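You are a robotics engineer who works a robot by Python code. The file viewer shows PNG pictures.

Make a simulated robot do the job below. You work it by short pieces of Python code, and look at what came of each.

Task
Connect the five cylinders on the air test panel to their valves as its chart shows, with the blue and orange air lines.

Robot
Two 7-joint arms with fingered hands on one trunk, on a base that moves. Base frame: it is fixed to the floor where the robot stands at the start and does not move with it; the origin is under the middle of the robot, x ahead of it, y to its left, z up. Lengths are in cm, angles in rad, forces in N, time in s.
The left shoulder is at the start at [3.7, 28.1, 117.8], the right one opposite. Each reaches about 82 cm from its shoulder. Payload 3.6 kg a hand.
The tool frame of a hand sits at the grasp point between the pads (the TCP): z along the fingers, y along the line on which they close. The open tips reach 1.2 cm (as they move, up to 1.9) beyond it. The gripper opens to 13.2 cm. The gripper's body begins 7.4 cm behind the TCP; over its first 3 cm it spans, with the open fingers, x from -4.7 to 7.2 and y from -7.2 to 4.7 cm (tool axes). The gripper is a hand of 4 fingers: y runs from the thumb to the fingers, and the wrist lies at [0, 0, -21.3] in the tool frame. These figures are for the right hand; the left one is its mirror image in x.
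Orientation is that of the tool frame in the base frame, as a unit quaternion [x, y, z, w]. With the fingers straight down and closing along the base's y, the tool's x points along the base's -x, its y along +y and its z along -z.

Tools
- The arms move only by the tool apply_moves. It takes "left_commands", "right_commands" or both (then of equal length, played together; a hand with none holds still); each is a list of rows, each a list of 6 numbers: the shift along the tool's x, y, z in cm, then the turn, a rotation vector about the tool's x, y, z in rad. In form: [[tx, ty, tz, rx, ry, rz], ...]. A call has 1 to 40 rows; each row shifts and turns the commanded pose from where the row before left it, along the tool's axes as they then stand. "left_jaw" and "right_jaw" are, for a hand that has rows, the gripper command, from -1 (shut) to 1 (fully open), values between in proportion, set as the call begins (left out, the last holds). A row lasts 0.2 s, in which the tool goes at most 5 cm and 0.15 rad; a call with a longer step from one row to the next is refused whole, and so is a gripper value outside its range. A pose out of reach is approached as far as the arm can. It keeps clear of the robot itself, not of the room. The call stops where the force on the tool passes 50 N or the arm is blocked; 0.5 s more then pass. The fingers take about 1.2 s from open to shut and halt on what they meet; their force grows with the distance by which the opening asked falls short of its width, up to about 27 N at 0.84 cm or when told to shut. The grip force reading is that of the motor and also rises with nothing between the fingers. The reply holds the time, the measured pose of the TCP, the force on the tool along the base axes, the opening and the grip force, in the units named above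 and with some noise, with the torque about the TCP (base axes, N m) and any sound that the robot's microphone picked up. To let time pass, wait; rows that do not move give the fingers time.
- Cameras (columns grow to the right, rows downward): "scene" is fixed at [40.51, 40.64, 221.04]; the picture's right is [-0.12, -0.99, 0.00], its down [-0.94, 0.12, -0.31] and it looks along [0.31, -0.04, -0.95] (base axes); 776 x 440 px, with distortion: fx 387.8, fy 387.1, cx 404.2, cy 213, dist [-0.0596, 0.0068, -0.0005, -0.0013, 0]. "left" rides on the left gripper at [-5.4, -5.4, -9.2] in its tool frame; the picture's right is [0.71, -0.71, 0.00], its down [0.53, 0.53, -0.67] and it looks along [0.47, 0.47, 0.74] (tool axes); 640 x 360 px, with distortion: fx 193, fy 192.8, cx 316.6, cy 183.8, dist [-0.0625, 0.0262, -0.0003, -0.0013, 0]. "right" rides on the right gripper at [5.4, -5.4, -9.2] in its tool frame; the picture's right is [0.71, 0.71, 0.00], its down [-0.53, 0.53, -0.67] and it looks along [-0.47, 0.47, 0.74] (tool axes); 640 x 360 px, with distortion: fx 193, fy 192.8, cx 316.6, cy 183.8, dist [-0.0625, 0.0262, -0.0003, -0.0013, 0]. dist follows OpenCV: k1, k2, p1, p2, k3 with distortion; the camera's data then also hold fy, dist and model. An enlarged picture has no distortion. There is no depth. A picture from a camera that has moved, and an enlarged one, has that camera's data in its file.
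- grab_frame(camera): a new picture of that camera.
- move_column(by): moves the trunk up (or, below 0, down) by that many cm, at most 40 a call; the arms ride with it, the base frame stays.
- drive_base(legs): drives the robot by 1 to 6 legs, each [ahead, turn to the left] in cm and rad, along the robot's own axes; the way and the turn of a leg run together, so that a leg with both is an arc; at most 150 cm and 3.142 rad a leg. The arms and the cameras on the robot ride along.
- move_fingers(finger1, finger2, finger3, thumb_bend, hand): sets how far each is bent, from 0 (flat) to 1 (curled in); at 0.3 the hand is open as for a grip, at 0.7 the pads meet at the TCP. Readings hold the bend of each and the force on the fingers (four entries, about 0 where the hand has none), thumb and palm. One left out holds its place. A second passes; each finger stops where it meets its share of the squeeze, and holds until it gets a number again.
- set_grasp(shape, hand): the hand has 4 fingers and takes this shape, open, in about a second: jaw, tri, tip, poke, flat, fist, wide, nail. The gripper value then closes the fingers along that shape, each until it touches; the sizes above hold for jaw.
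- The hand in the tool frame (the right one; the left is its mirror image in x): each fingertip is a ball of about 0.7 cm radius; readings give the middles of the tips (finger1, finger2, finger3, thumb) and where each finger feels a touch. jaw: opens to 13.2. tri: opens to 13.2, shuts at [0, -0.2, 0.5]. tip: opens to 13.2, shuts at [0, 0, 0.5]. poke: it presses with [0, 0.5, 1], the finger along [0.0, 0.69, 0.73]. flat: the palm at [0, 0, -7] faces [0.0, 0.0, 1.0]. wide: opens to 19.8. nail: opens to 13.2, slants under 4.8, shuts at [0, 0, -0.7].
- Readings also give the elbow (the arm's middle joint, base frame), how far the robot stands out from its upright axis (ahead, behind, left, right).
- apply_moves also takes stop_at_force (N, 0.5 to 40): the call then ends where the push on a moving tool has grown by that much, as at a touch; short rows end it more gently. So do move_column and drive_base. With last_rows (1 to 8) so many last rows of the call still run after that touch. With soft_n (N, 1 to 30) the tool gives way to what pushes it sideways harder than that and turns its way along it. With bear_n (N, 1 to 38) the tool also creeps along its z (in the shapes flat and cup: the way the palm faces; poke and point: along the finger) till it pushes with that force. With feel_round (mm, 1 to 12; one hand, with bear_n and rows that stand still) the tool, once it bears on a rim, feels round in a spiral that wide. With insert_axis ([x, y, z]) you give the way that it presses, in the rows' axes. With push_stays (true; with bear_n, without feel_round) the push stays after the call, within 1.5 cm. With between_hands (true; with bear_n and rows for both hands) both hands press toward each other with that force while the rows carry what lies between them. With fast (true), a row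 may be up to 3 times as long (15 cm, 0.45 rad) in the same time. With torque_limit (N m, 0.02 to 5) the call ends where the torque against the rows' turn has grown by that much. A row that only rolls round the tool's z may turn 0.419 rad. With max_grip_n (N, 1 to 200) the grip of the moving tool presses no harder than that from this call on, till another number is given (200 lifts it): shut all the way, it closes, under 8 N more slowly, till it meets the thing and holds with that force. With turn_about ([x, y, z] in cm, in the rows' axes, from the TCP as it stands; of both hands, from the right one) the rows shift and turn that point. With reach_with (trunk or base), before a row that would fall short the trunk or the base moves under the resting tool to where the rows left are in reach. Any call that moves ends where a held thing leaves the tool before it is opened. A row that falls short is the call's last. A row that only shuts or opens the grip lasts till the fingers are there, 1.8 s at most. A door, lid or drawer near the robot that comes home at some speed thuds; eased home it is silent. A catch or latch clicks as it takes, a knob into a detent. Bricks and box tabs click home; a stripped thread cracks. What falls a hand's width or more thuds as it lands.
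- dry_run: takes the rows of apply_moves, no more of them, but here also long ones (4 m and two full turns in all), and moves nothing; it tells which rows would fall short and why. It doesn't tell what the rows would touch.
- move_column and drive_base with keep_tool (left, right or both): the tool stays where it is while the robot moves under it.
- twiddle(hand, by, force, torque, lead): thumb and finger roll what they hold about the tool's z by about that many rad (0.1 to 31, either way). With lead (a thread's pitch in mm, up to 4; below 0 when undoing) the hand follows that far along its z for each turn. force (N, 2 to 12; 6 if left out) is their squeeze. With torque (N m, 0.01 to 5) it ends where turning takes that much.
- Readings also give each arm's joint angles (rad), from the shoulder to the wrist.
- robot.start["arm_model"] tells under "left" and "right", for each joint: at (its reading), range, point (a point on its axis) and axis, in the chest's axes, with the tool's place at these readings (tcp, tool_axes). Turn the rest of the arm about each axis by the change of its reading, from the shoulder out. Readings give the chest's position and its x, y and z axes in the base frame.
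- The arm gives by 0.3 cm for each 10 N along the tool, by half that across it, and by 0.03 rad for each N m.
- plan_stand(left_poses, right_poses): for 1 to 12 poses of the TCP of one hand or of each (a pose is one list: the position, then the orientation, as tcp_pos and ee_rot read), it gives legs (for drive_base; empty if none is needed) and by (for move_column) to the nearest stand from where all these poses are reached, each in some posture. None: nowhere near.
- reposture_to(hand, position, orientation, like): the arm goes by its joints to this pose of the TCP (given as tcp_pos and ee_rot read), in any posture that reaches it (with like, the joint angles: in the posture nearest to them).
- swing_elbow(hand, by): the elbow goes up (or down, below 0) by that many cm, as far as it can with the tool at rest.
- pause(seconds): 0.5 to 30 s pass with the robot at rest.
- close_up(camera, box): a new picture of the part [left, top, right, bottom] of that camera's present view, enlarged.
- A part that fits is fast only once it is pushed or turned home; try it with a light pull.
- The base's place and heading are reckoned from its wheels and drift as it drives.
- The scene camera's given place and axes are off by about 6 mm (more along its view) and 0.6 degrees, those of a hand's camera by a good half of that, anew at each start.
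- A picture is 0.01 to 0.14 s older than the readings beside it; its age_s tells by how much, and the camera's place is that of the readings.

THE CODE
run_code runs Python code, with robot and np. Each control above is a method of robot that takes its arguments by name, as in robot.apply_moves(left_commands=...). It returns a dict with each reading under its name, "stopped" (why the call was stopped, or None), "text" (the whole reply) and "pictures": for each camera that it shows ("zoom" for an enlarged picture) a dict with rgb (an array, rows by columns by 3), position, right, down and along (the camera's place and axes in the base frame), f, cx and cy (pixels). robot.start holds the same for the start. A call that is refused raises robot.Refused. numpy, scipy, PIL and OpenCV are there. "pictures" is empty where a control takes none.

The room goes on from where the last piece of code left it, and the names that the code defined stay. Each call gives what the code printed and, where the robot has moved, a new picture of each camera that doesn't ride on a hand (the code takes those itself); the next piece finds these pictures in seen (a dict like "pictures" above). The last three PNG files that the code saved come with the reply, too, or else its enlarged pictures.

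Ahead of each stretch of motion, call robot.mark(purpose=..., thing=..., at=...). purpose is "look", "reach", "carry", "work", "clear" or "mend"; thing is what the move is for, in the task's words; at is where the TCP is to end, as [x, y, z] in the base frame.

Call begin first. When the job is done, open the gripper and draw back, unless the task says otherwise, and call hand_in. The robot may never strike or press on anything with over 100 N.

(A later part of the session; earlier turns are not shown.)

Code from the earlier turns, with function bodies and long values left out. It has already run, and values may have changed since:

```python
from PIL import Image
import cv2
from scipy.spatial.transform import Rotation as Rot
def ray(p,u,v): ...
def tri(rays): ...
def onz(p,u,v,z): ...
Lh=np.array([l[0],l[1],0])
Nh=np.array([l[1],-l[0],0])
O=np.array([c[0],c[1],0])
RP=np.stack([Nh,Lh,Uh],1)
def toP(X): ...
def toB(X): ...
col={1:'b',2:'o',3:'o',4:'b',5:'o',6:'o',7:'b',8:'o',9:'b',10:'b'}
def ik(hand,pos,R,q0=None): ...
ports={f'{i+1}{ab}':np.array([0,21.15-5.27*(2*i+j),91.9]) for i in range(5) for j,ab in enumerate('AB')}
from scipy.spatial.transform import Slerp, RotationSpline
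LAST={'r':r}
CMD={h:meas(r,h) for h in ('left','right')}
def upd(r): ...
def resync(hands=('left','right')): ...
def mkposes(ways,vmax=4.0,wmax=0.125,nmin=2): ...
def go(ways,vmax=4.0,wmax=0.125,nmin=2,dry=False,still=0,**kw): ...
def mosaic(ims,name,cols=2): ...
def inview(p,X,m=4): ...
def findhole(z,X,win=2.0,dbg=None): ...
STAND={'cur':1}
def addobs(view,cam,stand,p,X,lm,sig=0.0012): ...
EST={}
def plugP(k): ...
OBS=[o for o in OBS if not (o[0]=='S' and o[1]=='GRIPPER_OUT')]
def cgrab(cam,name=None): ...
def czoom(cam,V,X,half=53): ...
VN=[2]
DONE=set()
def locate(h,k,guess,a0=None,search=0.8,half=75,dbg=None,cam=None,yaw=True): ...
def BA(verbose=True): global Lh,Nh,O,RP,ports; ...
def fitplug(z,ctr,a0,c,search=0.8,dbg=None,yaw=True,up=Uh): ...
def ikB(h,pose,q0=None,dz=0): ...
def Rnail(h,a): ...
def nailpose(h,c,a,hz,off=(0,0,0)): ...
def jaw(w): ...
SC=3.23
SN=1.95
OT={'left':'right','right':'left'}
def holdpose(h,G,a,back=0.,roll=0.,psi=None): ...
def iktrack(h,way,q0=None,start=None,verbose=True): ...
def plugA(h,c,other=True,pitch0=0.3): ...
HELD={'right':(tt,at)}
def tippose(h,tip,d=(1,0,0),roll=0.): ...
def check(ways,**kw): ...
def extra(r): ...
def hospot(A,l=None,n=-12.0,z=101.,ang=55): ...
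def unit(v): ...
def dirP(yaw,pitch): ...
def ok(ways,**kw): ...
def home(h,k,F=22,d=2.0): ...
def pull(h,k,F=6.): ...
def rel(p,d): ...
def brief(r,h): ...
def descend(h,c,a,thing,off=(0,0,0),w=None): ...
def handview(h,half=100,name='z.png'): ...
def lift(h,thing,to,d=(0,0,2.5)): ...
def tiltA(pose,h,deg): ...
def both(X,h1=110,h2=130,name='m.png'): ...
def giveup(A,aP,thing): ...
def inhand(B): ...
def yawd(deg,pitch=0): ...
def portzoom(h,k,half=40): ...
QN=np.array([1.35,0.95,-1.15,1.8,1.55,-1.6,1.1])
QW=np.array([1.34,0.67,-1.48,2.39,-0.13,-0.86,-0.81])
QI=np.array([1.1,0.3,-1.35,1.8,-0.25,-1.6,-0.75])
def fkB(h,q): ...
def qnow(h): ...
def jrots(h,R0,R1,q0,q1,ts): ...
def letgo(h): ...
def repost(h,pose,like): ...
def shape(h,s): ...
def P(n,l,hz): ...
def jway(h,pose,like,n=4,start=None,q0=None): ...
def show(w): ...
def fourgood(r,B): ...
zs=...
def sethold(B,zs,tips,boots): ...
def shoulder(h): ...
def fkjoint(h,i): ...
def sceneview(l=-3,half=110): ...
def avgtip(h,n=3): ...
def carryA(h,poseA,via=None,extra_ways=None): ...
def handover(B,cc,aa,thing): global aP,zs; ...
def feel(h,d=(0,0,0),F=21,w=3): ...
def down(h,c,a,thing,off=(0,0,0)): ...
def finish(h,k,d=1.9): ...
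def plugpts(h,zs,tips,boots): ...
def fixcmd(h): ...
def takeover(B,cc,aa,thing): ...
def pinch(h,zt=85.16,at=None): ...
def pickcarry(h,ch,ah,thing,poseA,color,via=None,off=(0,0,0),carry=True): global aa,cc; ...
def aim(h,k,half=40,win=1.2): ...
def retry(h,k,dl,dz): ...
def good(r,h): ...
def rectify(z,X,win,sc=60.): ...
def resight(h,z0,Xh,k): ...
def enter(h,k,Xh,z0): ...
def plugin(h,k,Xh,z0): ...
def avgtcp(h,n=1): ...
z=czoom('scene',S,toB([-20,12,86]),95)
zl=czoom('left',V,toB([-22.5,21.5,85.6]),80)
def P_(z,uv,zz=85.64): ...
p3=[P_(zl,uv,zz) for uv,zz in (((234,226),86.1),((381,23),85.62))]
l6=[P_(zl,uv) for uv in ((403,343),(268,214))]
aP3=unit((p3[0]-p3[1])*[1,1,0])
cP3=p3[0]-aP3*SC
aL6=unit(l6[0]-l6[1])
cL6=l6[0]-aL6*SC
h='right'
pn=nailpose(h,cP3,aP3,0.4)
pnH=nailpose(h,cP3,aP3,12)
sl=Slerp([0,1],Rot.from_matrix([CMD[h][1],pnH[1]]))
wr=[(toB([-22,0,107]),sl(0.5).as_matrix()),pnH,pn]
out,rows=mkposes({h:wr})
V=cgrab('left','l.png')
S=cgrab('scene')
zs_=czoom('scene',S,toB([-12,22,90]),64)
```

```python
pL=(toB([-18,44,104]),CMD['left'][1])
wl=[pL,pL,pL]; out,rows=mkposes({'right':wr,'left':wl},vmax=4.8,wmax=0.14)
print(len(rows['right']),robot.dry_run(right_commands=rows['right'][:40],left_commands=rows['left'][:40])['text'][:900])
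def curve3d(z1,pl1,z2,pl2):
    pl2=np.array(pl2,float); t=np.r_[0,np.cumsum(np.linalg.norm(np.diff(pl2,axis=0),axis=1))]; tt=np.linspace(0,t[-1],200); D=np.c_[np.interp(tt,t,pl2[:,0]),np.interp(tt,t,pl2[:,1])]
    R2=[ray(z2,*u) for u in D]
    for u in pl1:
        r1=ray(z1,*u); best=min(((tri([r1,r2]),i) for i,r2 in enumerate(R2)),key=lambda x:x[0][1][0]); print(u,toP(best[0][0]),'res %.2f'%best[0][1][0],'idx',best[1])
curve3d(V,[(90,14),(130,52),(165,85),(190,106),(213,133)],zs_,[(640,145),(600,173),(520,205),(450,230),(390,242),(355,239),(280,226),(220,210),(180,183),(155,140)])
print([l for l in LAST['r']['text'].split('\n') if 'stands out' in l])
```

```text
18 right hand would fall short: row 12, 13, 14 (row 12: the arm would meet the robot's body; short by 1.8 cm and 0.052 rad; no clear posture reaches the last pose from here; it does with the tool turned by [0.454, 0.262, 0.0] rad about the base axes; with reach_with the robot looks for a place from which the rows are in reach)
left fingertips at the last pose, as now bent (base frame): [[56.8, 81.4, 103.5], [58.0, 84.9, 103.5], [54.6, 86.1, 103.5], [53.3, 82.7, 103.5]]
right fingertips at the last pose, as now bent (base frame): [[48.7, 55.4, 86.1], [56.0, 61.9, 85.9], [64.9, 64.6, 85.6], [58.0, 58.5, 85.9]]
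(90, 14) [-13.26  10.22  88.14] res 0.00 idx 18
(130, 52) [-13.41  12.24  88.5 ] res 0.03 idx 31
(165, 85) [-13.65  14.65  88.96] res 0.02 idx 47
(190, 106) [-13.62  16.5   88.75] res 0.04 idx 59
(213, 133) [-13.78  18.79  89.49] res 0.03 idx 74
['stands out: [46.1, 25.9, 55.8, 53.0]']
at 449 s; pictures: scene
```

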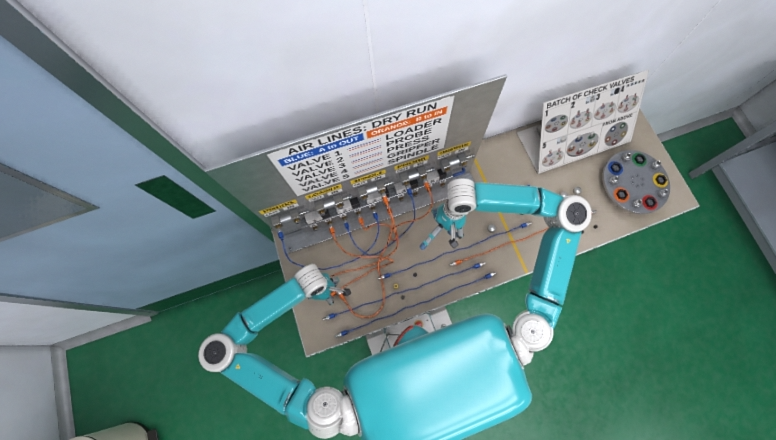

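```python
h='right'; print(LAST['r']['trunk travel left (down, up)'],LAST['r']['robot x, y, heading'])
def dry2(wr):
    out,rows=mkposes({'right':wr,'left':[pL]*len(wr)},vmax=4.8,wmax=0.14)
    return len(rows['right']),robot.dry_run(right_commands=rows['right'][:40],left_commands=rows['left'][:40])['text'].split('\n')[0][:200]
w0=jway(h,tippose(h,[-6,0,106]),QI,2)
for l_,z_ in ((16,104.6),(19,104.6),(21,104.6),(10.5,92),(13,92),(15.8,92)):
    w=w0+[tippose(h,[-4,l_,z_]),tippose(h,[2.3,l_,z_])]; q=iktrack(h,w,verbose=False); print(l_,z_,np.round(q,2),dry2(w))
```

```text
[-43.6, 24.0] [27.05, 32.49, 0.231]
16 104.6 [ 1.87 -0.07 -1.75  1.2   0.52 -1.43 -0.34] (31, "right hand would fall short: row 28 (row 28: the arm would meet the robot's body; short by 1.8 cm and 0.0 rad; the last pose is in reach with the trunk moved by -25.0 cm; with reach_with the robot loo")
19 104.6 [ 1.87 -0.19 -1.73  1.01  0.54 -1.38 -0.4 ] (33, "right hand would fall short: row 29, 31 (row 29: the arm would meet the robot's body; short by 3.1 cm and 0.0 rad; the last pose is in reach with the trunk moved by -35.0 cm; with reach_with the robot")
21 104.6 [ 1.86 -0.27 -1.72  0.86  0.55 -1.33 -0.45] (33, "right hand would fall short: row 28, 29, 30 (row 28: the arm would meet the robot's body; short by 1.1 cm and 0.0 rad; no clear posture reaches the last pose from here; it does with the base 10.0 cm a")
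10.5 92 [ 1.64 -0.07 -1.96  1.23  0.34 -1.43 -0.13] (33, 'every row is in reach')
13 92 [ 1.63 -0.15 -1.95  1.1   0.36 -1.39 -0.17] (34, "right hand would fall short: row 31 (row 31: the arm would meet the robot's body; short by 0.9 cm and 0.0 rad; another posture of the arm reaches the last pose; with reach_with the robot looks for a p")
15.8 92 [ 1.61 -0.26 -1.94  0.93  0.39 -1.34 -0.22] (34, "right hand would fall short: row 30, 33, 34 (row 30: the arm would meet the robot's body; short by 2.0 cm and 0.0 rad; the last pose is in reach with the trunk moved by -15.0 cm; with reach_with the r")
at 449 s; pictures: scene
```

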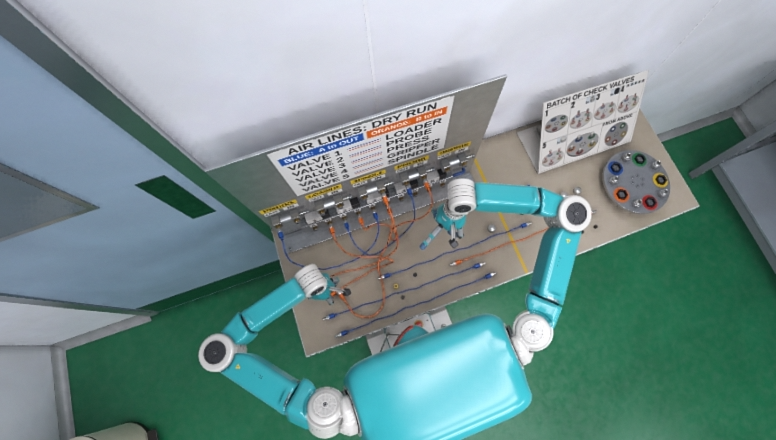

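```python
def virt(th,dz=0.,fwd=0.):
    r=LAST['r']; C=np.array(r['chest position']); A=np.array(r['chest axes']).T; x,y,hd=r['robot x, y, heading']; c=np.array([x,y,0]); Q=Rot.from_euler('z',th).as_matrix()
    return c+Q@(C-c)+[0,0,dz]+fwd*np.array([np.cos(hd+th),np.sin(hd+th),0]),Q@A
def ikV(h,pose,q0,S):
    C,A=S; q,e,m=ik(h,A.T@(pose[0]-C),A.T@pose[1],q0); return q,e,m
QX=np.array([1.6,0.1,-1.55,1.3,0.2,-1.5,-0.55])
def tasks(which):
    T=[]
    def ins(h,k): T.extend([(h+' '+k+' in',h,tippose(h,ports[k]+[2.4,0,0]),QX),(h+' '+k+' out',h,tippose(h,ports[k]+[-4.5,0,1]),QX)])
    def pk(h,name,c,a): T.append((h+' pick '+name,h,nailpose(h,c,a,0.3),QN)); T.append((h+' hover '+name,h,nailpose(h,c,a,9),QN))
    if which=='L':
        for k in ('PRESS_IN','LOADER_IN','LOADER_OUT','5B','5A'): ins('right',k)
        ins('left','1A'); ins('left','SPINDLE_OUT'); pk('left','P3',cP3,aP3); pk('left','L5',[-16,28.3,0],[0,1,0]); pk('left','L9',[-28.7,25,0],[0,1,0]); pk('left','L10',[-35.4,23,0],[0,1,0]); pk('right','R9',[-29.7,-27.9,0],[0,-1,0]); pk('right','R10',[-34.4,-30,0],[0,-1,0])
    else:
        for k in ('GRIPPER_IN','GRIPPER_OUT','5B','5A'): ins('right',k)
        for k in ('4A','4B','SPINDLE_OUT'): ins('left',k)
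        pk('left','L5',[-16,28.3,0],[0,1,0]); pk('left','L7',[-22,2.8,0],[0,1,0]); pk('left','L8',[-26.2,-22,0],[0,1,0]); pk('left','L10',[-35.4,23,0],[0,1,0])
        pk('right','R7',[-22,-50.4,0],[0,-1,0]); pk('right','R8',[-26.2,-75.2,0],[0,-1,0]); pk('right','R10',[-34.4,-30,0],[0,-1,0])
    return T
def rate(which,th,dz,fwd=0.):
    S=virt(th,dz,fwd); out=[]
    for name,h,pose,q0 in tasks(which):
        q,e,m=ikV(h,pose,q0,S)
        if e>0.05 or q[3]>2.44 or q[1]<0.05 or q[3]<0.8: out.append('%s(e%.1f q2 %.2f q4 %.2f)'%(name,e,q[1],q[3]))
    print(which,th,dz,fwd,':',out)
for th,dz in ((0.25,0),(0.32,0),(0.32,8),(0.32,13),(0.4,13)): rate('L',th,dz)
for th,dz in ((-0.35,0),(-0.35,10),(-0.45,10),(-0.55,10)): rate('R',th,dz)
```

```text
L 0.25 0 0.0 : ['right PRESS_IN in(e0.0 q2 -0.05 q4 1.05)', 'right PRESS_IN out(e0.0 q2 -0.10 q4 1.25)', 'right 5B out(e0.0 q2 1.44 q4 2.45)', 'left hover L10(e0.0 q2 1.00 q4 2.46)', 'right pick R9(e1.8 q2 0.97 q4 2.51)', 'right hover R9(e2.2 q2 1.92 q4 2.51)', 'right pick R10(e3.1 q2 2.07 q4 2.51)', 'right hover R10(e5.9 q2 2.57 q4 2.51)']
L 0.32 0 0.0 : ['right PRESS_IN in(e0.0 q2 0.03 q4 1.16)', 'right PRESS_IN out(e0.0 q2 -0.04 q4 1.33)', 'right 5B out(e0.0 q2 1.51 q4 2.49)', 'right 5A out(e0.0 q2 1.32 q4 2.49)', 'right pick R9(e2.7 q2 1.33 q4 2.51)', 'right hover R9(e4.3 q2 2.57 q4 2.51)', 'right pick R10(e4.1 q2 1.87 q4 2.51)', 'right hover R10(e7.0 q2 2.57 q4 2.51)']
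L 0.32 8 0.0 : ['right PRESS_IN in(e0.0 q2 -0.05 q4 1.02)', 'right PRESS_IN out(e0.0 q2 -0.12 q4 1.22)', 'left SPINDLE_OUT in(e0.0 q2 -0.00 q4 1.33)', 'right pick R9(e0.0 q2 1.57 q4 2.50)', 'right hover R9(e2.9 q2 1.46 q4 2.51)', 'right pick R10(e1.2 q2 1.53 q4 2.51)', 'right hover R10(e4.3 q2 1.82 q4 2.51)']
L 0.32 13 0.0 : ['right PRESS_IN in(e0.0 q2 -0.13 q4 0.86)', 'right PRESS_IN out(e0.0 q2 -0.13 q4 1.10)', 'right LOADER_OUT out(e0.0 q2 0.05 q4 1.54)', 'left SPINDLE_OUT in(e0.0 q2 -0.06 q4 1.21)', 'left SPINDLE_OUT out(e0.0 q2 0.01 q4 1.54)', 'right hover R9(e1.0 q2 0.91 q4 2.51)', 'right hover R10(e2.9 q2 1.24 q4 2.51)']
L 0.4 13 0.0 : ['right PRESS_IN in(e0.0 q2 -0.01 q4 1.02)', 'right PRESS_IN out(e0.0 q2 -0.08 q4 1.20)', 'left SPINDLE_OUT in(e0.0 q2 -0.15 q4 1.11)', 'left SPINDLE_OUT out(e0.0 q2 -0.05 q4 1.47)', 'right hover R9(e1.8 q2 1.19 q4 2.51)', 'right pick R10(e0.0 q2 1.57 q4 2.46)', 'right hover R10(e3.1 q2 2.09 q4 2.51)']
R -0.35 0 0.0 : ['left 4B out(e0.0 q2 0.02 q4 1.49)', 'left pick L10(e7.2 q2 0.86 q4 2.51)', 'left hover L10(e9.6 q2 1.10 q4 2.51)', 'right pick R8(e1.8 q2 0.88 q4 0.19)', 'right hover R8(e1.1 q2 0.94 q4 0.19)']
R -0.35 10 0.0 : ['left 4B in(e0.0 q2 0.01 q4 1.00)', 'left 4B out(e0.0 q2 -0.00 q4 1.22)', 'left pick L8(e0.0 q2 -0.05 q4 1.12)', 'left pick L10(e0.9 q2 -0.20 q4 2.51)', 'left hover L10(e6.6 q2 0.81 q4 2.51)', 'right pick R8(e3.5 q2 0.80 q4 0.19)', 'right hover R8(e1.9 q2 0.87 q4 0.19)']
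R -0.45 10 0.0 : ['left 4B out(e0.0 q2 0.04 q4 1.33)', 'left pick L10(e2.4 q2 0.98 q4 2.51)', 'left hover L10(e7.9 q2 0.74 q4 2.51)', 'right pick R8(e5.0 q2 0.70 q4 0.19)', 'right hover R8(e3.4 q2 0.76 q4 0.19)']
R -0.55 10 0.0 : ['left pick L10(e3.2 q2 1.05 q4 2.51)', 'left hover L10(e9.0 q2 1.08 q4 2.51)', 'right pick R8(e6.7 q2 0.60 q4 0.19)', 'right hover R8(e5.1 q2 0.65 q4 0.19)']
at 449 s; pictures: none, as the robot has not moved
```

```python
robot.mark(purpose='mend',thing='popped orange air line plug of PRESS IN (turn the base to reach the port)',at=[float(x) for x in CMD['left'][0]])
r=upd(robot.drive_base(legs=[[0,0.35]],keep_tool='left')); print(extra(r),r['robot x, y, heading'],r['stopped']); resync(); brief(r,'left'); brief(r,'right'); print(qnow('left'),qnow('right'),toP(np.array(r['chest position'])))
mosaic([cgrab('left')['rgb'],cgrab('right')['rgb']],'m.png')
```

```text
[] [27.35, 31.23, 0.591] None
left TCP [-21.13  23.88  93.84] F [ 0.5  -0.94 -0.4 ] ff [0.0, 0.0, 0.0, 0.0, 0.1, 0.0] tips [-0.02  2.61  0.55] [-0.02 -2.62  0.51] side -2.6 2.53 [] 
right TCP [-14.52  -2.39 109.88] F [0.25 0.66 0.9 ] ff [0.0, 0.0, 0.0, 0.0, 0.1, 0.0] tips [-0.02  2.01 -0.75] [ 0.01 -1.89 -0.67] side 9.58 -9.04 [] 
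[ 1.35  0.67 -1.17  1.79  1.46 -1.63  1.22] [ 1.61  1.04 -1.1   1.91  1.96 -1.63  0.85] [-56.96  -0.72 116.02]
at 452 s; pictures: scene, m.png
```

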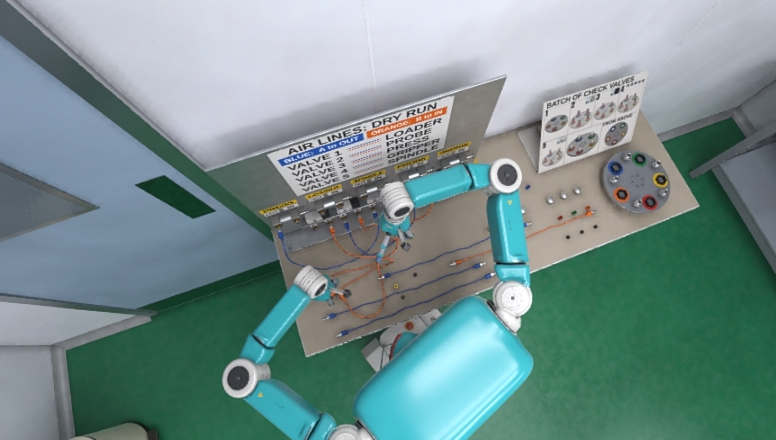

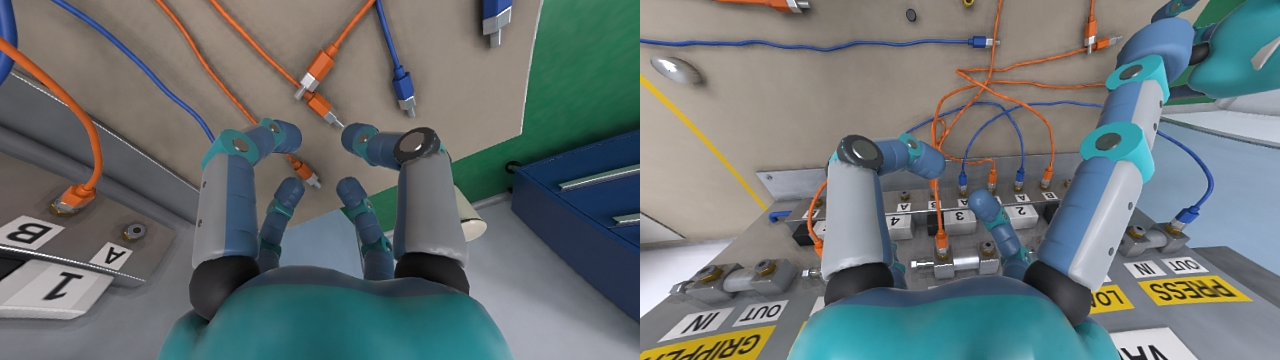

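```python
def newstand(sid): EST['st',sid]=EST['st',STAND['cur']].copy(); STAND['cur']=sid
def survey2(plugs,cams=('left','right'),win=1.3,portlist=None):
    dbg=[]
    for cam in cams:
        V=cgrab(cam); view=f'V{VN[0]}{cam}'
        for k in (portlist if portlist is not None else ports):
            X=toB(ports[k]); w=V['position']-X
            if k in DONE or not inview(V,X,5) or -w@Nh<0.25*np.linalg.norm(w): continue
            z=czoom(cam,V,X); d=[]; Xh,s,rad=findhole(z,X,win=win,dbg=d)
            if s>0.6 and np.linalg.norm(Xh-X)<win*0.75: addobs(view,cam,STAND['cur'],z,Xh,k); dbg+=d; print(cam,k,toP(Xh)-ports[k],round(s,2))
        for k in plugs:
            a0=Lh*(1 if k[1]=='L' else -1); X=toB(plugP(k))
            if not inview(V,X,10) or np.linalg.norm(X-V['position'])>48: continue
            z=czoom(cam,V,X,53 if np.linalg.norm(X-V['position'])>17 else 75); d=[]
            c,a,q=fitplug(z,X,a0,col[k[0]],search=0.8,dbg=d)
            if q>0.88: addobs(view,cam,STAND['cur'],z,c,k); dbg+=[cv2.resize(d[0],(200,200))]; print(cam,k,toP(c)-plugP(k),a@RP,round(q,2))
    VN[0]+=1
    if dbg: mosaic(dbg,'c.png',6)
newstand(2); nobs=len(OBS)
survey2([(7,'L'),(9,'L'),(10,'L'),(8,'L')])
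old=(O.copy(),RP.copy()); BA(verbose=False); print(EST['st',1],EST['st',2],'shift',(O-old[0])@RP)
```

```text
left 1A [0.   0.27 0.03] 0.87
left (9, 'L') [-0.03  0.37  0.  ] [0.03 1.   0.  ] 0.94
right 4A [-0.    0.09 -0.17] 0.73
right PRESS_IN [-0.    0.15 -0.11] 1.41
right SPINDLE_OUT [-0.    0.13 -0.13] 0.84
right GRIPPER_OUT [ 0.    0.05 -0.13] 0.66
right GRIPPER_IN [-0.    0.03 -0.13] 0.66
right (7, 'L') [-0.07  0.52  0.  ] [0.02 1.   0.  ] 0.92
[83.45 44.93  0.23] [83.33 45.14  0.22] shift [-0.05  0.24  0.  ]
at 452 s; pictures: c.png
```

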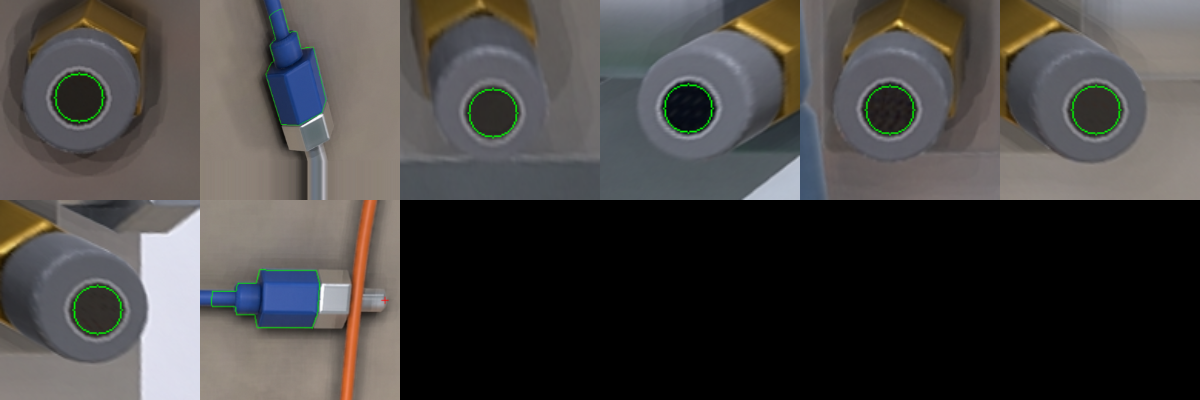

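```python
fixcmd('left'); fixcmd('right')
print(toP(fkjoint('right',1)),toP(fkjoint('left',1)))
for (n,l,z_,ang) in [(-19,22,103,60),(-19,24,103,60),(-19,26,103,60),(-20,24,103,68),(-20,22,103,72)]:
    pA,G_,a_=hospot('left',l,n,z_,ang); a_=dirP(ang,2)
    qa,ea,ma,ja=ikB('left',tiltA(pA,'left',8),q0=QN); out=[]
    for back in (0,9.5):
        qb,eb,mb,jb=ikB('right',holdpose('right',G_,a_,back),q0=QW); out.append((round(eb,2),round(mb,2),np.round(qb,2),np.round(jb[3])))
    print((n,l,z_,ang),'A',round(ea,2),round(ma,2),np.round(qa,2)); print('   B',*out[0]); print('   Bw',*out[1])
V=cgrab('left'); zl=czoom('left',V,toB([-22.5,21.5,85.6]),80); Image.fromarray(zl['rgb']).save('l.png')
```

```text
left cmd offset [-0.09 -0.13  0.21]
right cmd offset [-0.18 -0.11  0.03]
[-43.31 -25.54 118.08] [-63.2   26.22 117.56]
(-19, 22, 103, 60) A 0.0 0.59 [ 1.77  0.73 -1.47  1.61  1.98 -1.41  0.3 ]
   B 0.0 0.3 [ 1.38  0.54 -1.4   2.21  0.14 -1.26 -0.83] [-13. -20. 113.]
   Bw 0.0 0.0 [ 0.21 -0.3  -0.65  2.51 -0.12 -1.61 -2.45] [-42. -14.  88.]
(-19, 24, 103, 60) A 0.0 0.57 [ 1.75  0.77 -1.46  1.61  1.97 -1.43  0.26]
   B 0.0 0.37 [ 1.42  0.48 -1.41  2.14  0.16 -1.24 -0.82] [-13. -18. 114.]
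   Bw 0.0 0.02 [ 1.54  0.61 -1.46  2.49  0.21 -1.47 -0.66] [-12. -21. 119.]
(-19, 26, 103, 60) A 0.0 0.57 [ 1.75  0.81 -1.48  1.6   1.98 -1.43  0.21]
   B 0.0 0.45 [ 1.39  0.42 -1.37  2.06  0.16 -1.23 -0.88] [-14. -17. 112.]
   Bw 0.0 0.09 [ 1.59  0.57 -1.48  2.43  0.23 -1.44 -0.64] [-13. -19. 120.]
(-20, 24, 103, 68) A 0.0 0.61 [ 1.75  0.81 -1.46  1.68  1.97 -1.4   0.43]
   B 0.0 0.36 [ 1.34  0.54 -1.35  2.16  0.18 -1.07 -0.96] [-13. -21. 112.]
   Bw 0.0 0.01 [ 1.23  0.69 -1.2   2.51  0.24 -1.27 -1.05] [-13. -26. 111.]
(-20, 22, 103, 72) A 0.0 0.63 [ 1.77  0.77 -1.47  1.68  1.96 -1.38  0.54]
   B 0.0 0.3 [ 1.28  0.63 -1.31  2.21  0.2  -0.97 -1.04] [-13. -24. 111.]
   Bw 0.0 0.0 [ 0.4  -0.02 -0.47  2.51  0.36 -1.58 -2.31] [-33. -19.  88.]
at 452 s; pictures: l.png
```

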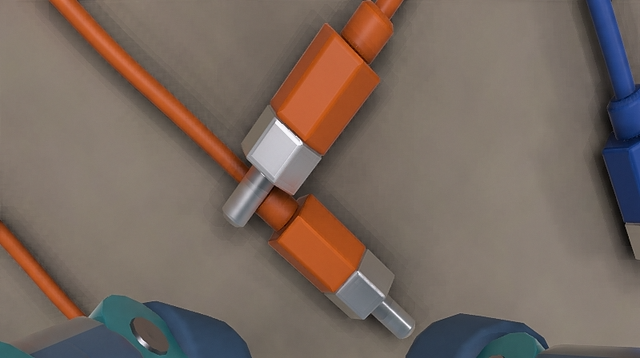

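```python
p3=[P_(zl,uv,zz) for uv,zz in (((235,214),86.1),((378,12),85.62))]; l6=[P_(zl,uv) for uv in ((402,328),(268,205))]
aP3=unit((p3[0]-p3[1])*[1,1,0]); cP3=p3[0]-aP3*SC; aL6=unit(l6[0]-l6[1]); cL6=l6[0]-aL6*SC
print('P3',cP3,aP3,np.linalg.norm(p3[0]-p3[1]),'nut',cP3+aP3*(SC-SN),'L6',cL6,aL6)
HOL=dict(l=26,n=-19,z=103,ang=60)
poseA,G,aP=hospot('left',**HOL); poseA=tiltA(poseA,'left',8); pW=holdpose('right',G,dirP(60,2),9.5); print(toP(pW[0]))
wr=jway('right',pW,np.array([1.59,0.57,-1.48,2.43,0.23,-1.44,-0.64]),3); show(wr)
wr=[rel(wr[0],[-1.5,0,4]),rel(wr[1],[-2,0,4]),wr[2]]; iktrack('right',wr)
pB=nailpose('left',cP3,aP3,9,off=-aP3*3.5); iktrack('left',[pB]); ok({'left':[pB]})
robot.mark(purpose='mend',thing='popped orange air line plug of PRESS IN',at=[float(x) for x in nailpose('left',cP3,aP3,0.4)[0]])
r=go({'left':[pB]},vmax=3.0); r=shape('left','nail'); r=shape('right','jaw')
mosaic([cgrab('left')['rgb'],sceneview(10)],'m.png')
```

```text
P3 [-23.73  19.9   86.1 ] [0.95 0.3  0.  ] 4.718729667585948 nut [-22.5   20.29  86.1 ] L6 [-21.6   22.41  85.64] [-0.26  0.96  0.  ]
[-24.48  16.5  106.84]
[(-11.7, 2.4, 105.0), (-14.1, 10.1, 104.8), (-24.5, 16.5, 106.8)]
right err 0.00 min|q6| 1.62 [ 1.71  0.89 -1.19  2.09  1.49 -1.62  0.41] elbow [-13.31 -27.97 126.86]
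right err 0.00 min|q6| 1.50 [ 1.81  0.74 -1.38  2.28  0.96 -1.5  -0.02] elbow [-13.67 -22.62 127.96]
right err 0.00 min|q6| 1.37 [ 1.87  0.56 -1.7   2.43  0.24 -1.37 -0.34] elbow [-14.63 -17.02 127.62]
left err 0.00 min|q6| 1.60 [ 1.38  0.64 -1.22  1.97  1.48 -1.6  -0.04] elbow [-38.48  45.27 114.7 ]
left TCP [-25.72  19.19  93.88] F [ 0.12  0.08 -0.5 ] ff [0.0, 0.0, 0.0, 0.0, 0.0, 0.1] tips [-0.08  7.16  0.63] [ 0.01 -7.16  0.57] side -8.9 8.73 [] 
right TCP [-14.46  -2.7  109.84] F [-0.09 -0.39  0.4 ] ff [0.0, 0.0, 0.0, 0.1, 0.0, 0.1] tips [-0.03  7.13  0.55] [ 0.04 -7.01  0.6 ] side 7.39 -7.44 []
at 457 s; pictures: scene, m.png
```

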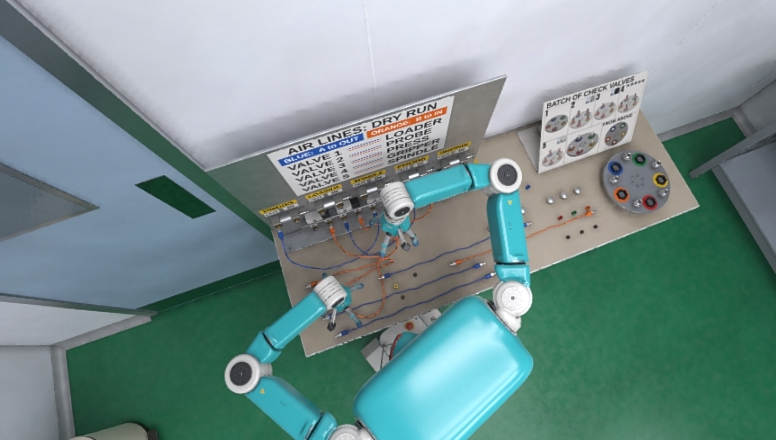

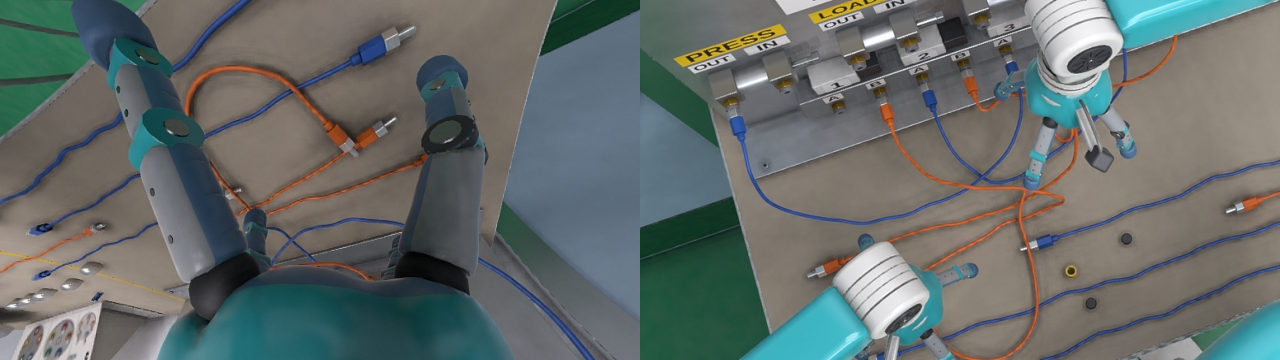

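```python
h='left'; TH_='popped orange air line plug of PRESS IN'
w=[nailpose(h,cP3,aP3,4.5,off=-aP3*2.8),nailpose(h,cP3,aP3,2.0,off=-aP3*1.6),nailpose(h,cP3,aP3,1.7,off=-aP3*1.0)]; ok({h:w})
r=go({h:w},vmax=1.3,left_jaw=jaw(2.3)); brief(r,h)
z=handview(h,90,None); dbg=[]; res=locate(h,3,cP3*[1,1,0]+[0,0,85.75],a0=aP3,search=0.4,dbg=dbg); print(res)
mosaic([z['rgb'],cgrab(h)['rgb']],'m.png')
```

```text
left TCP [-23.36  19.89  86.42] F [ 0.53  0.08 -0.6 ] ff [0.0, 0.0, 0.0, 0.0, 0.0, 0.1] tips [ 0.04  1.81 -0.72] [-0.04 -2.23 -0.71] side -9.5 9.71 [] 
(array([-23.36,  19.84,  85.75]), array([0.98, 0.21, 0.  ]), 0.97)
at 460 s; pictures: scene, m.png
```

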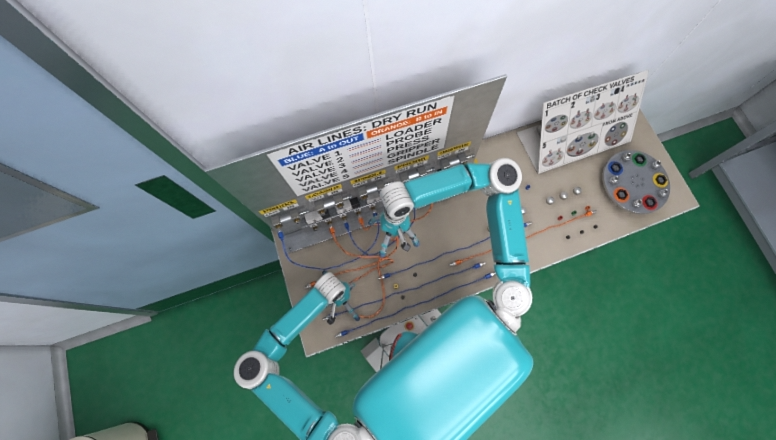

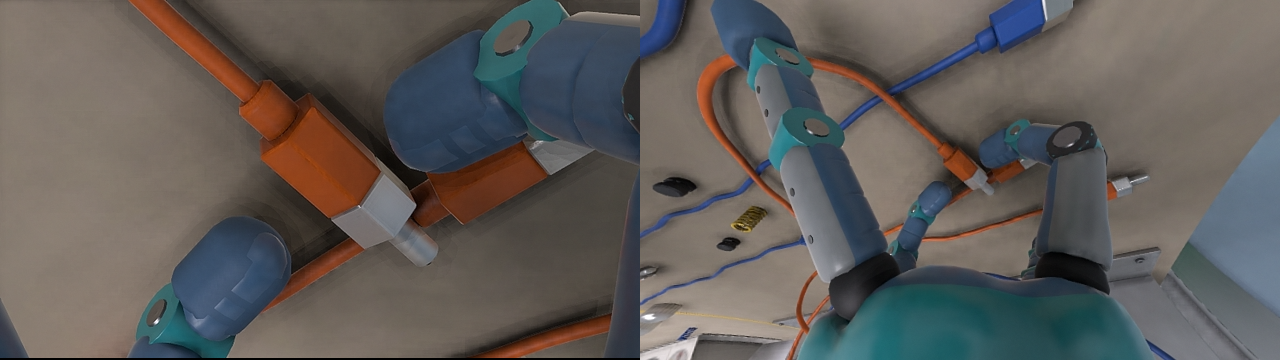

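```python
p3=[P_(z,uv,zz) for uv,zz in (((423,253),86.05),((253,97),85.62))]; print(p3,np.linalg.norm(p3[0]-p3[1]))
a_=unit((p3[0]-p3[1])*[1,1,0]); c_=(p3[0]+p3[1])/2+a_*(2.4-SC); print(c_,a_,'nut',c_+a_*(SC-SN))
ah=unit(a_+aP3); nut=c_+a_*(SC-SN); ch=nut-ah*(SC-SN)
w=[nailpose(h,ch,ah,0.75,off=-ah*1.0),nailpose(h,ch,ah,0.58,off=-ah*0.55),nailpose(h,ch,ah,0.55,off=-ah*0.08)]
r=go({h:w},vmax=0.45,stop_at_force=5); brief(r,h); print(r.get('left_touch'))
z=handview(h,90,None); mosaic([z['rgb'],cgrab(h)['rgb']],'m.png')
```

```text
[array([-20.41,  20.81,  86.05]), array([-24.94,  19.43,  85.62])] 4.750011009896672
[-23.47  19.88  85.84] [0.96 0.29 0.  ] nut [-22.25  20.25  85.84]
left TCP [-22.11  20.15  85.42] F [-0.77 -0.23  0.7 ] ff [0.0, 0.0, 0.0, 0.1, 0.2, 0.0] tips [ 0.04  1.81 -0.72] [-0.04 -1.85 -0.62] side -9.5 9.64 [] 
None
at 461 s; pictures: scene, m.png
```

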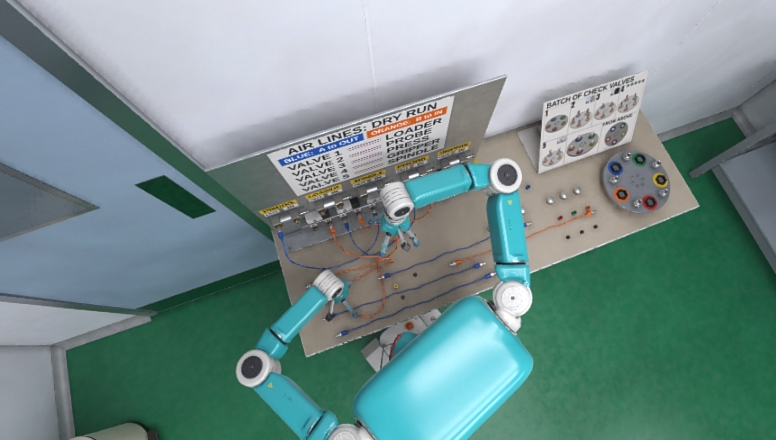

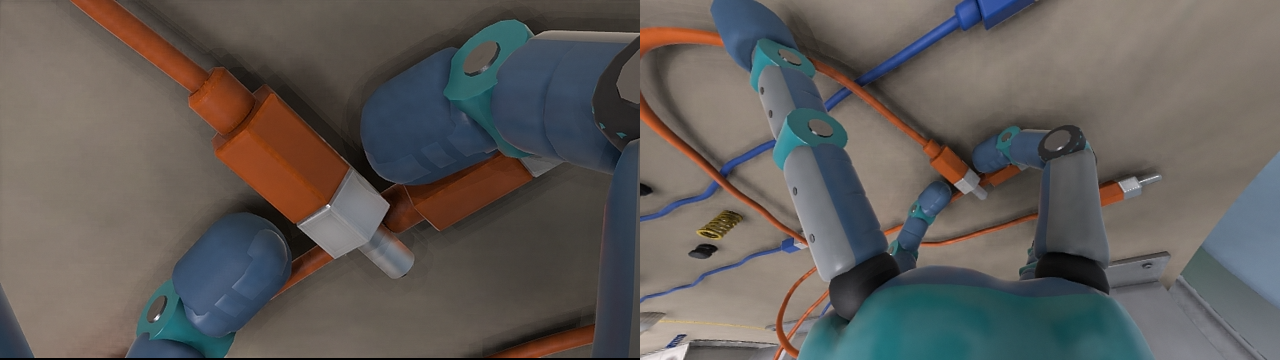

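```python
r=pinch(h,zt=85.40); ims=[handview(h,name=None)['rgb']]
if good(r,h):
    r=lift(h,TH_,poseA,d=(-0.6,-0.15,2.5)); ims+=[handview(h,name=None)['rgb'],cgrab(h)['rgb'],sceneview(10)]
mosaic(ims,'m.png')
```

```text
tcp [-22.16  20.18  85.48] move [ 0.    0.   -0.08]
left TCP [-22.07  20.36  85.4 ] F [0.26 0.25 1.6 ] ff [0.0, 4.1, 0.6, 0.0, 4.2, 0.1] tips [ 0.02  1.32 -0.58] [ 0.04 -1.03 -0.58] side -8.78 8.83 [] 
[None, [-0.03, 0.77, -0.55], [8.76, -0.02, 0.36], [-0.02, -0.49, -0.71]]
left TCP [-22.79  20.12  87.82] F [-0.04 -0.2  -0.3 ] ff [0.0, 4.2, 0.1, 0.0, 4.3, 0.0] tips [ 0.02  1.32 -0.58] [ 0.04 -1.03 -0.58] side -8.52 8.7 [] 
[None, [0.12, 0.77, -0.45], None, [-0.04, -0.49, -0.72]]
at 465 s; pictures: scene, m.png
```

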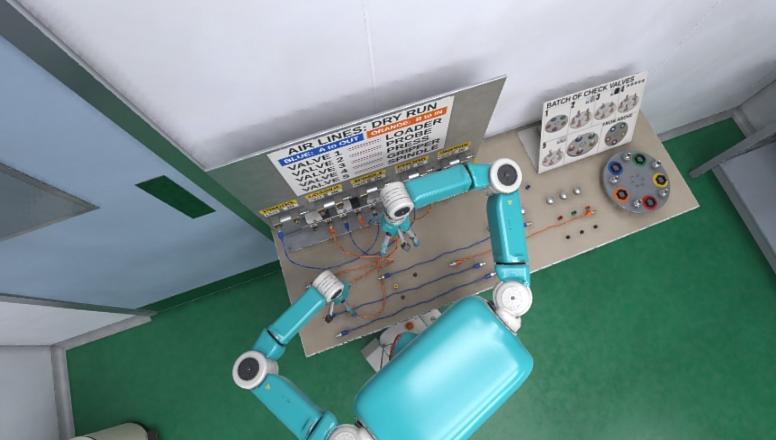

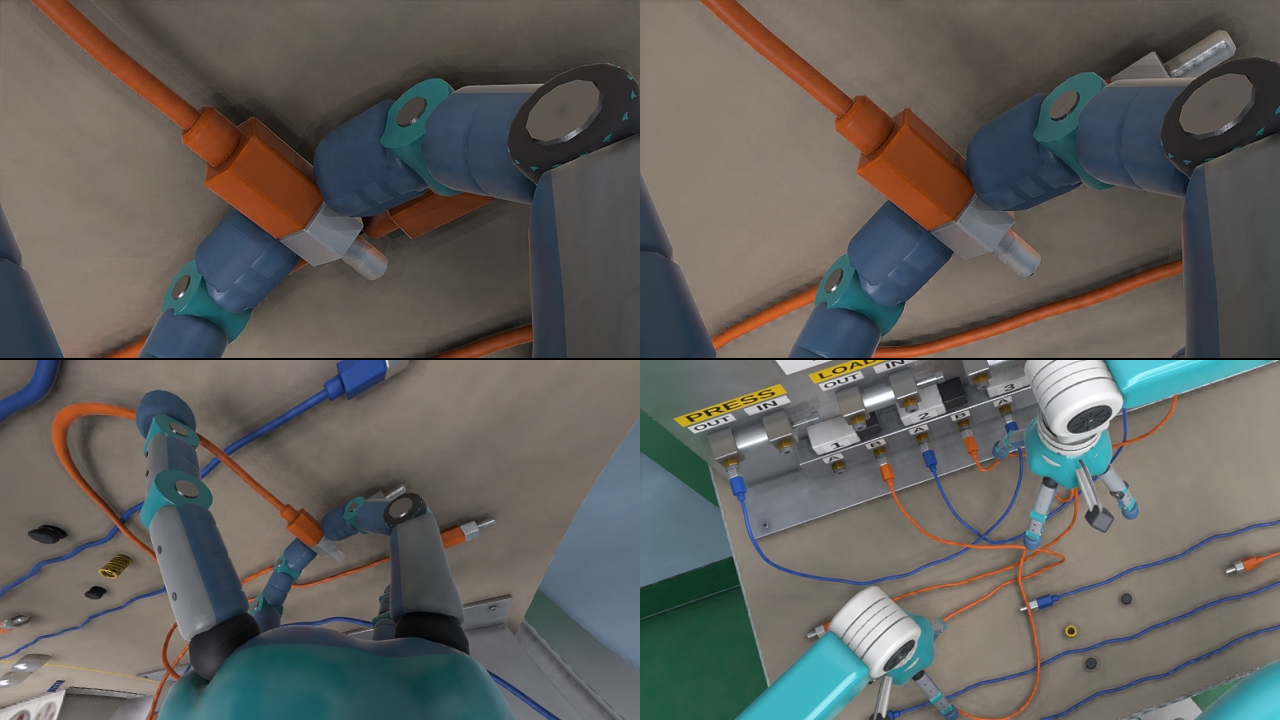

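```python
r=carryA(h,poseA,via=[[-24.5,21.5,93.5],[-22,25.5,101]],extra_ways={'right':wr}); brief(r,'right'); print(toP(np.array(r['right_elbow'])))
cc,aa,dbg=plugA(h,'o',pitch0=0.15); mosaic(dbg+[cgrab(OT[h])['rgb'],sceneview(10)],'m.png')
```

```text
left TCP [-18.95  25.9  102.81] F [-0.21  0.87 -0.3 ] ff [0.1, 4.3, 0.1, 0.1, 4.4, 0.0] tips [ 0.02  1.32 -0.58] [ 0.04 -1.03 -0.58] side -8.6 8.81 [] 
right TCP [-24.4   16.57 106.63] F [ 0.08 -0.53  0.5 ] ff [0.0, 0.0, 0.0, 0.1, 0.0, 0.0] tips [0.01 7.26 0.47] [-0.02 -7.38  0.48] side 7.32 -7.29 [] 
[-14.02 -17.04 126.75]
A-held: centre [-19.45  24.88 103.41] yaw/pitch [60.18  2.73] q 5.82 shift [ 0.07 -0.01] pinch at s=2.17
at 471 s; pictures: scene, m.png
```

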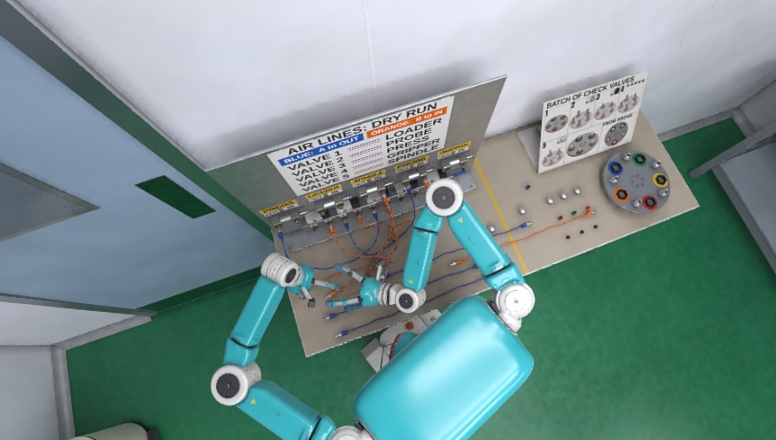

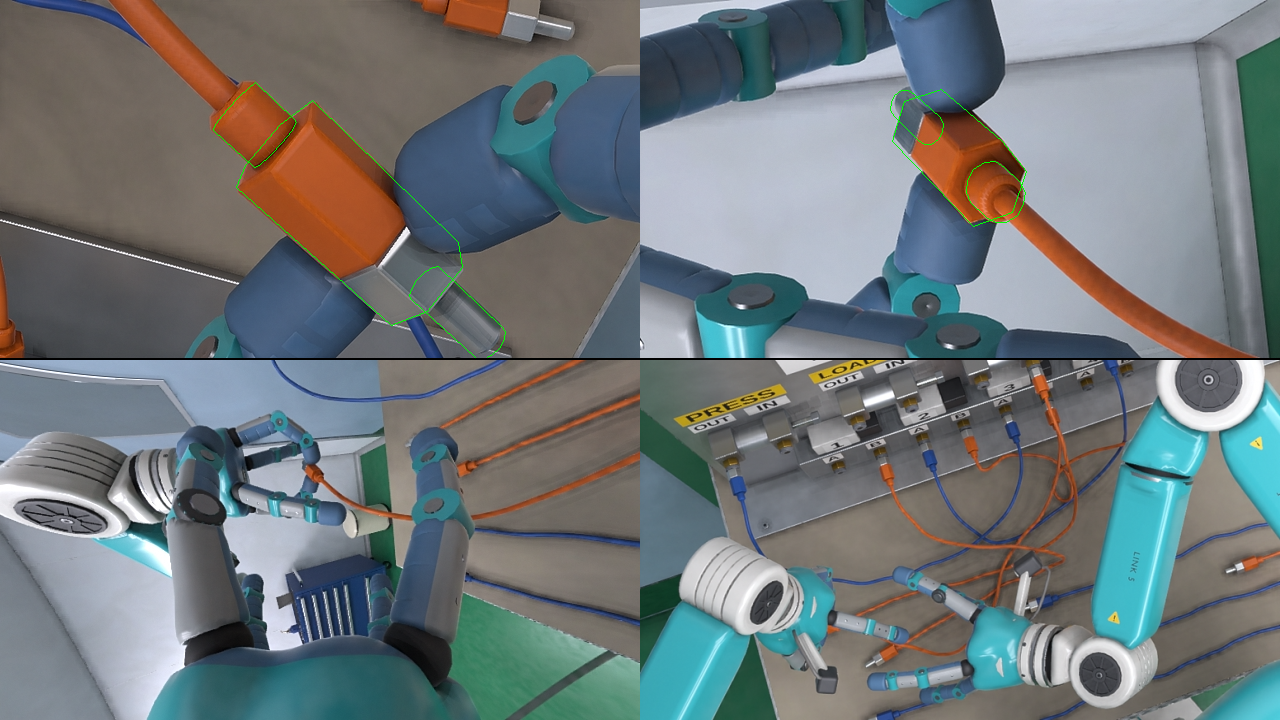

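```python
handover('right',cc-aa*0.15,aa,TH_); print(qnow('right'),toP(np.array(LAST['r']['right_elbow'])))
```

```text
pre-grasp error [ 0.06  0.   -0.28]
right TCP [-19.75  24.12 103.45] F [ 0.19  0.37 -0.5 ] ff [0.1, 0.0, 0.0, 0.1, 0.0, 0.1] tips [-0.06  2.26  0.35] [ 0.01 -2.45  0.39] side 2.08 -2.19 [] 
left TCP [-18.95  25.9  102.84] F [-0.69  0.57 -0.6 ] ff [0.1, 4.3, 0.0, 0.0, 4.3, 0.0] tips [ 0.02  1.32 -0.58] [ 0.04 -1.03 -0.58] side -8.6 8.81 [] 
right TCP [-19.76  24.13 103.47] F [0.1 0.9 1.7] ff [14.4, 13.8, 15.7, 0.1, 15.9, 0.1] tips [0.02 1.16 0.52] [ 0.05 -0.96  0.48] side 1.01 -1.09 [] 
left TCP [-18.98  25.78 102.68] F [-0.29 -1.27 -2.  ] ff [0.1, 4.6, 0.1, 0.0, 5.2, 0.1] tips [ 0.05  1.16 -0.47] [ 0.04 -1.03 -0.58] side -8.04 8.34 [] 
[[1.01, 0.02, 0.49], [0.02, 1.16, 0.52], [-1.09, 0.03, 0.6], [0.05, -0.96, 0.48]]
right TCP [-19.74  24.14 103.44] F [0.5 0.4 0.5] ff [14.9, 14.0, 14.4, 0.0, 14.7, 0.0] tips [0.02 1.16 0.52] [ 0.05 -0.96  0.48] side 1.01 -1.09 [] 
left TCP [-16.99  29.35 109.87] F [-0.7  -0.35 -0.4 ] ff [0.0, 0.1, 0.0, 0.0, 0.0, 0.0] tips [-0.04  2.01 -0.62] [ 0.01 -2.03 -0.71] side -9.59 9.6 [] 
[ 1.78  0.45 -1.71  2.07  0.18 -1.16 -0.41] [-14.65 -14.5  123.7 ]
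at 477 s; pictures: scene, m.png
```

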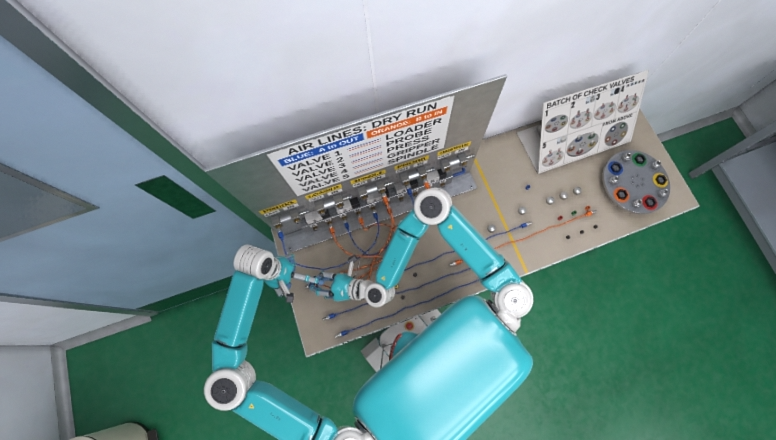

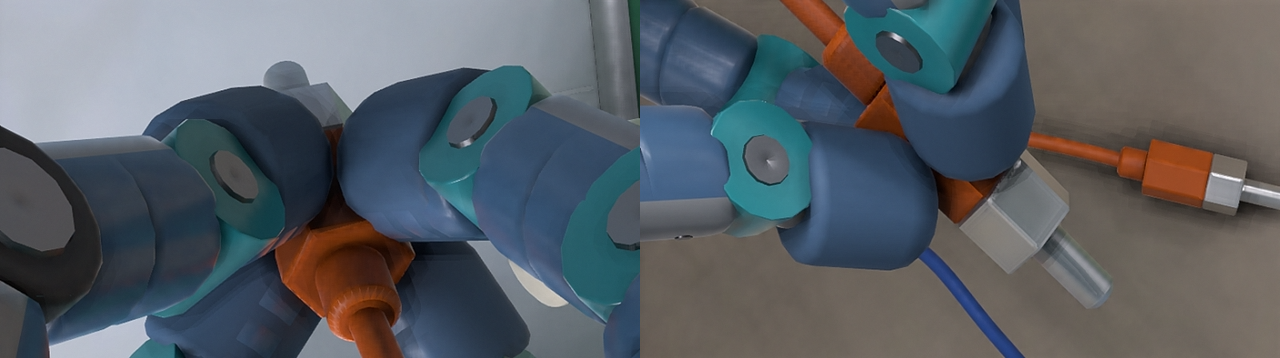

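```python
ims=sethold('right',zs,[(285,81),(457,295)],[(364,311),(201,44)])
PORT='PRESS_IN'
wr=[tippose('right',[-16.5,26,103.3],yawd(54,-5)),tippose('right',[-10.5,24.6,105],yawd(30,-3)),tippose('right',ports[PORT]+[-4.5,0,0.4],yawd(4,0)),tippose('right',ports[PORT]+[-2,0,0])]
iktrack('right',wr)
Rn=RP@Rnail('left',[0,1,0]); sl=Slerp([0,1],Rot.from_matrix([CMD['left'][1],Rn]))
wl=[(toB([-17,37,111]),sl(0.2).as_matrix()),(toB([-19,43,110]),sl(0.6).as_matrix()),(toB([-20.5,44,107]),sl(0.9).as_matrix()),(toB([-21,44,106]),Rn)]
iktrack('left',wl)
ways={'left':wl,'right':wr}; print(check(ways,vmax=3.0)); print(check({'left':wl+[wl[-1]],'right':wr+[tippose('right',ports[PORT]+[2.5,0,0])]}))
```

```text
tip [-17.77  27.54 103.08] yaw/pitch [60.08 -7.26] tool tip [-0.55 -0.37  3.91] a [-0.14 -0.14  0.98] shift [ 0.06 -0.04 -0.29] res 1.0
right err 0.00 min|q6| 1.30 [ 1.76  0.43 -1.71  2.1   0.16 -1.3  -0.37] elbow [-14.57 -14.03 122.89]
right err 0.00 min|q6| 1.40 [ 1.77  0.28 -1.64  1.88  0.36 -1.64 -0.34] elbow [-16.52  -9.75 122.05]
right err 0.00 min|q6| 1.70 [ 1.75  0.03 -1.61  1.34  0.47 -1.82 -0.36] elbow [-20.82  -3.67 118.86]
right err 0.00 min|q6| 1.77 [ 1.74 -0.02 -1.62  1.19  0.48 -1.77 -0.39] elbow [-21.56  -2.91 118.  ]
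left err 0.00 min|q6| 1.80 [ 1.64  0.89 -1.13  1.32  1.83 -1.82  0.06] elbow [-42.24  48.51 124.59]
left err 0.00 min|q6| 1.80 [ 1.6   1.03 -1.15  1.39  1.79 -1.8   0.17] elbow [-45.74  51.36 124.37]
left err 0.00 min|q6| 1.72 [ 1.54  1.1  -1.17  1.52  1.75 -1.72  0.35] elbow [-47.64  52.8  123.36]
left err 0.00 min|q6| 1.70 [ 1.52  1.11 -1.18  1.56  1.74 -1.7   0.43] elbow [-48.14  53.15 123.05]
every row is in reach
every row is in reach
at 477 s; pictures: scene
```

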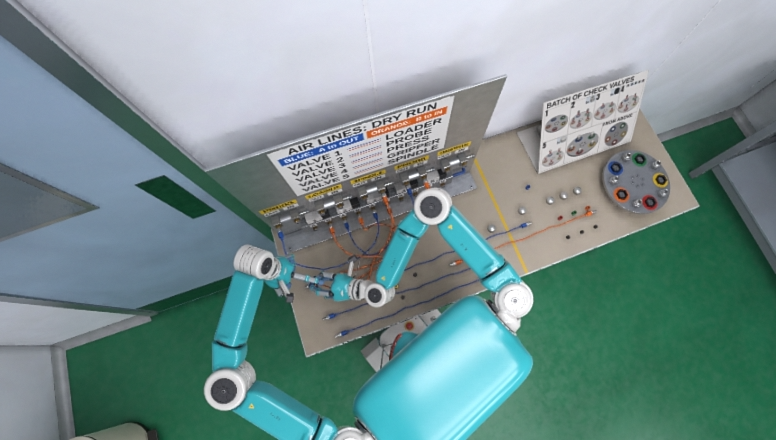

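```python
ok(ways,vmax=3.0)
robot.mark(purpose='carry',thing='orange air line plug back to PRESS IN',at=[float(x) for x in wr[-1][0]])
r=go(ways,vmax=3.0,left_jaw=jaw(2.3)); brief(r,'right')
Xh,Tp,z,im,d=aim('right',PORT)
mosaic([im,cgrab('right')['rgb'],ims[1],sceneview(10)],'m.png')
```

```text
right TCP [ -5.54  24.22 104.54] F [-0.36 -0.23  0.2 ] ff [16.4, 14.0, 15.7, 0.0, 14.7, 0.1] tips [0.02 1.16 0.52] [ 0.05 -0.96  0.48] side 1.0 -1.03 [] 
hole - nominal [-0.   -0.11 -0.07] sd [0. 0. 0.] score 0.92 tip - hole [-1.67  0.09 -0.19] model tip px [359. 226.]
at 481 s; pictures: scene, m.png
```

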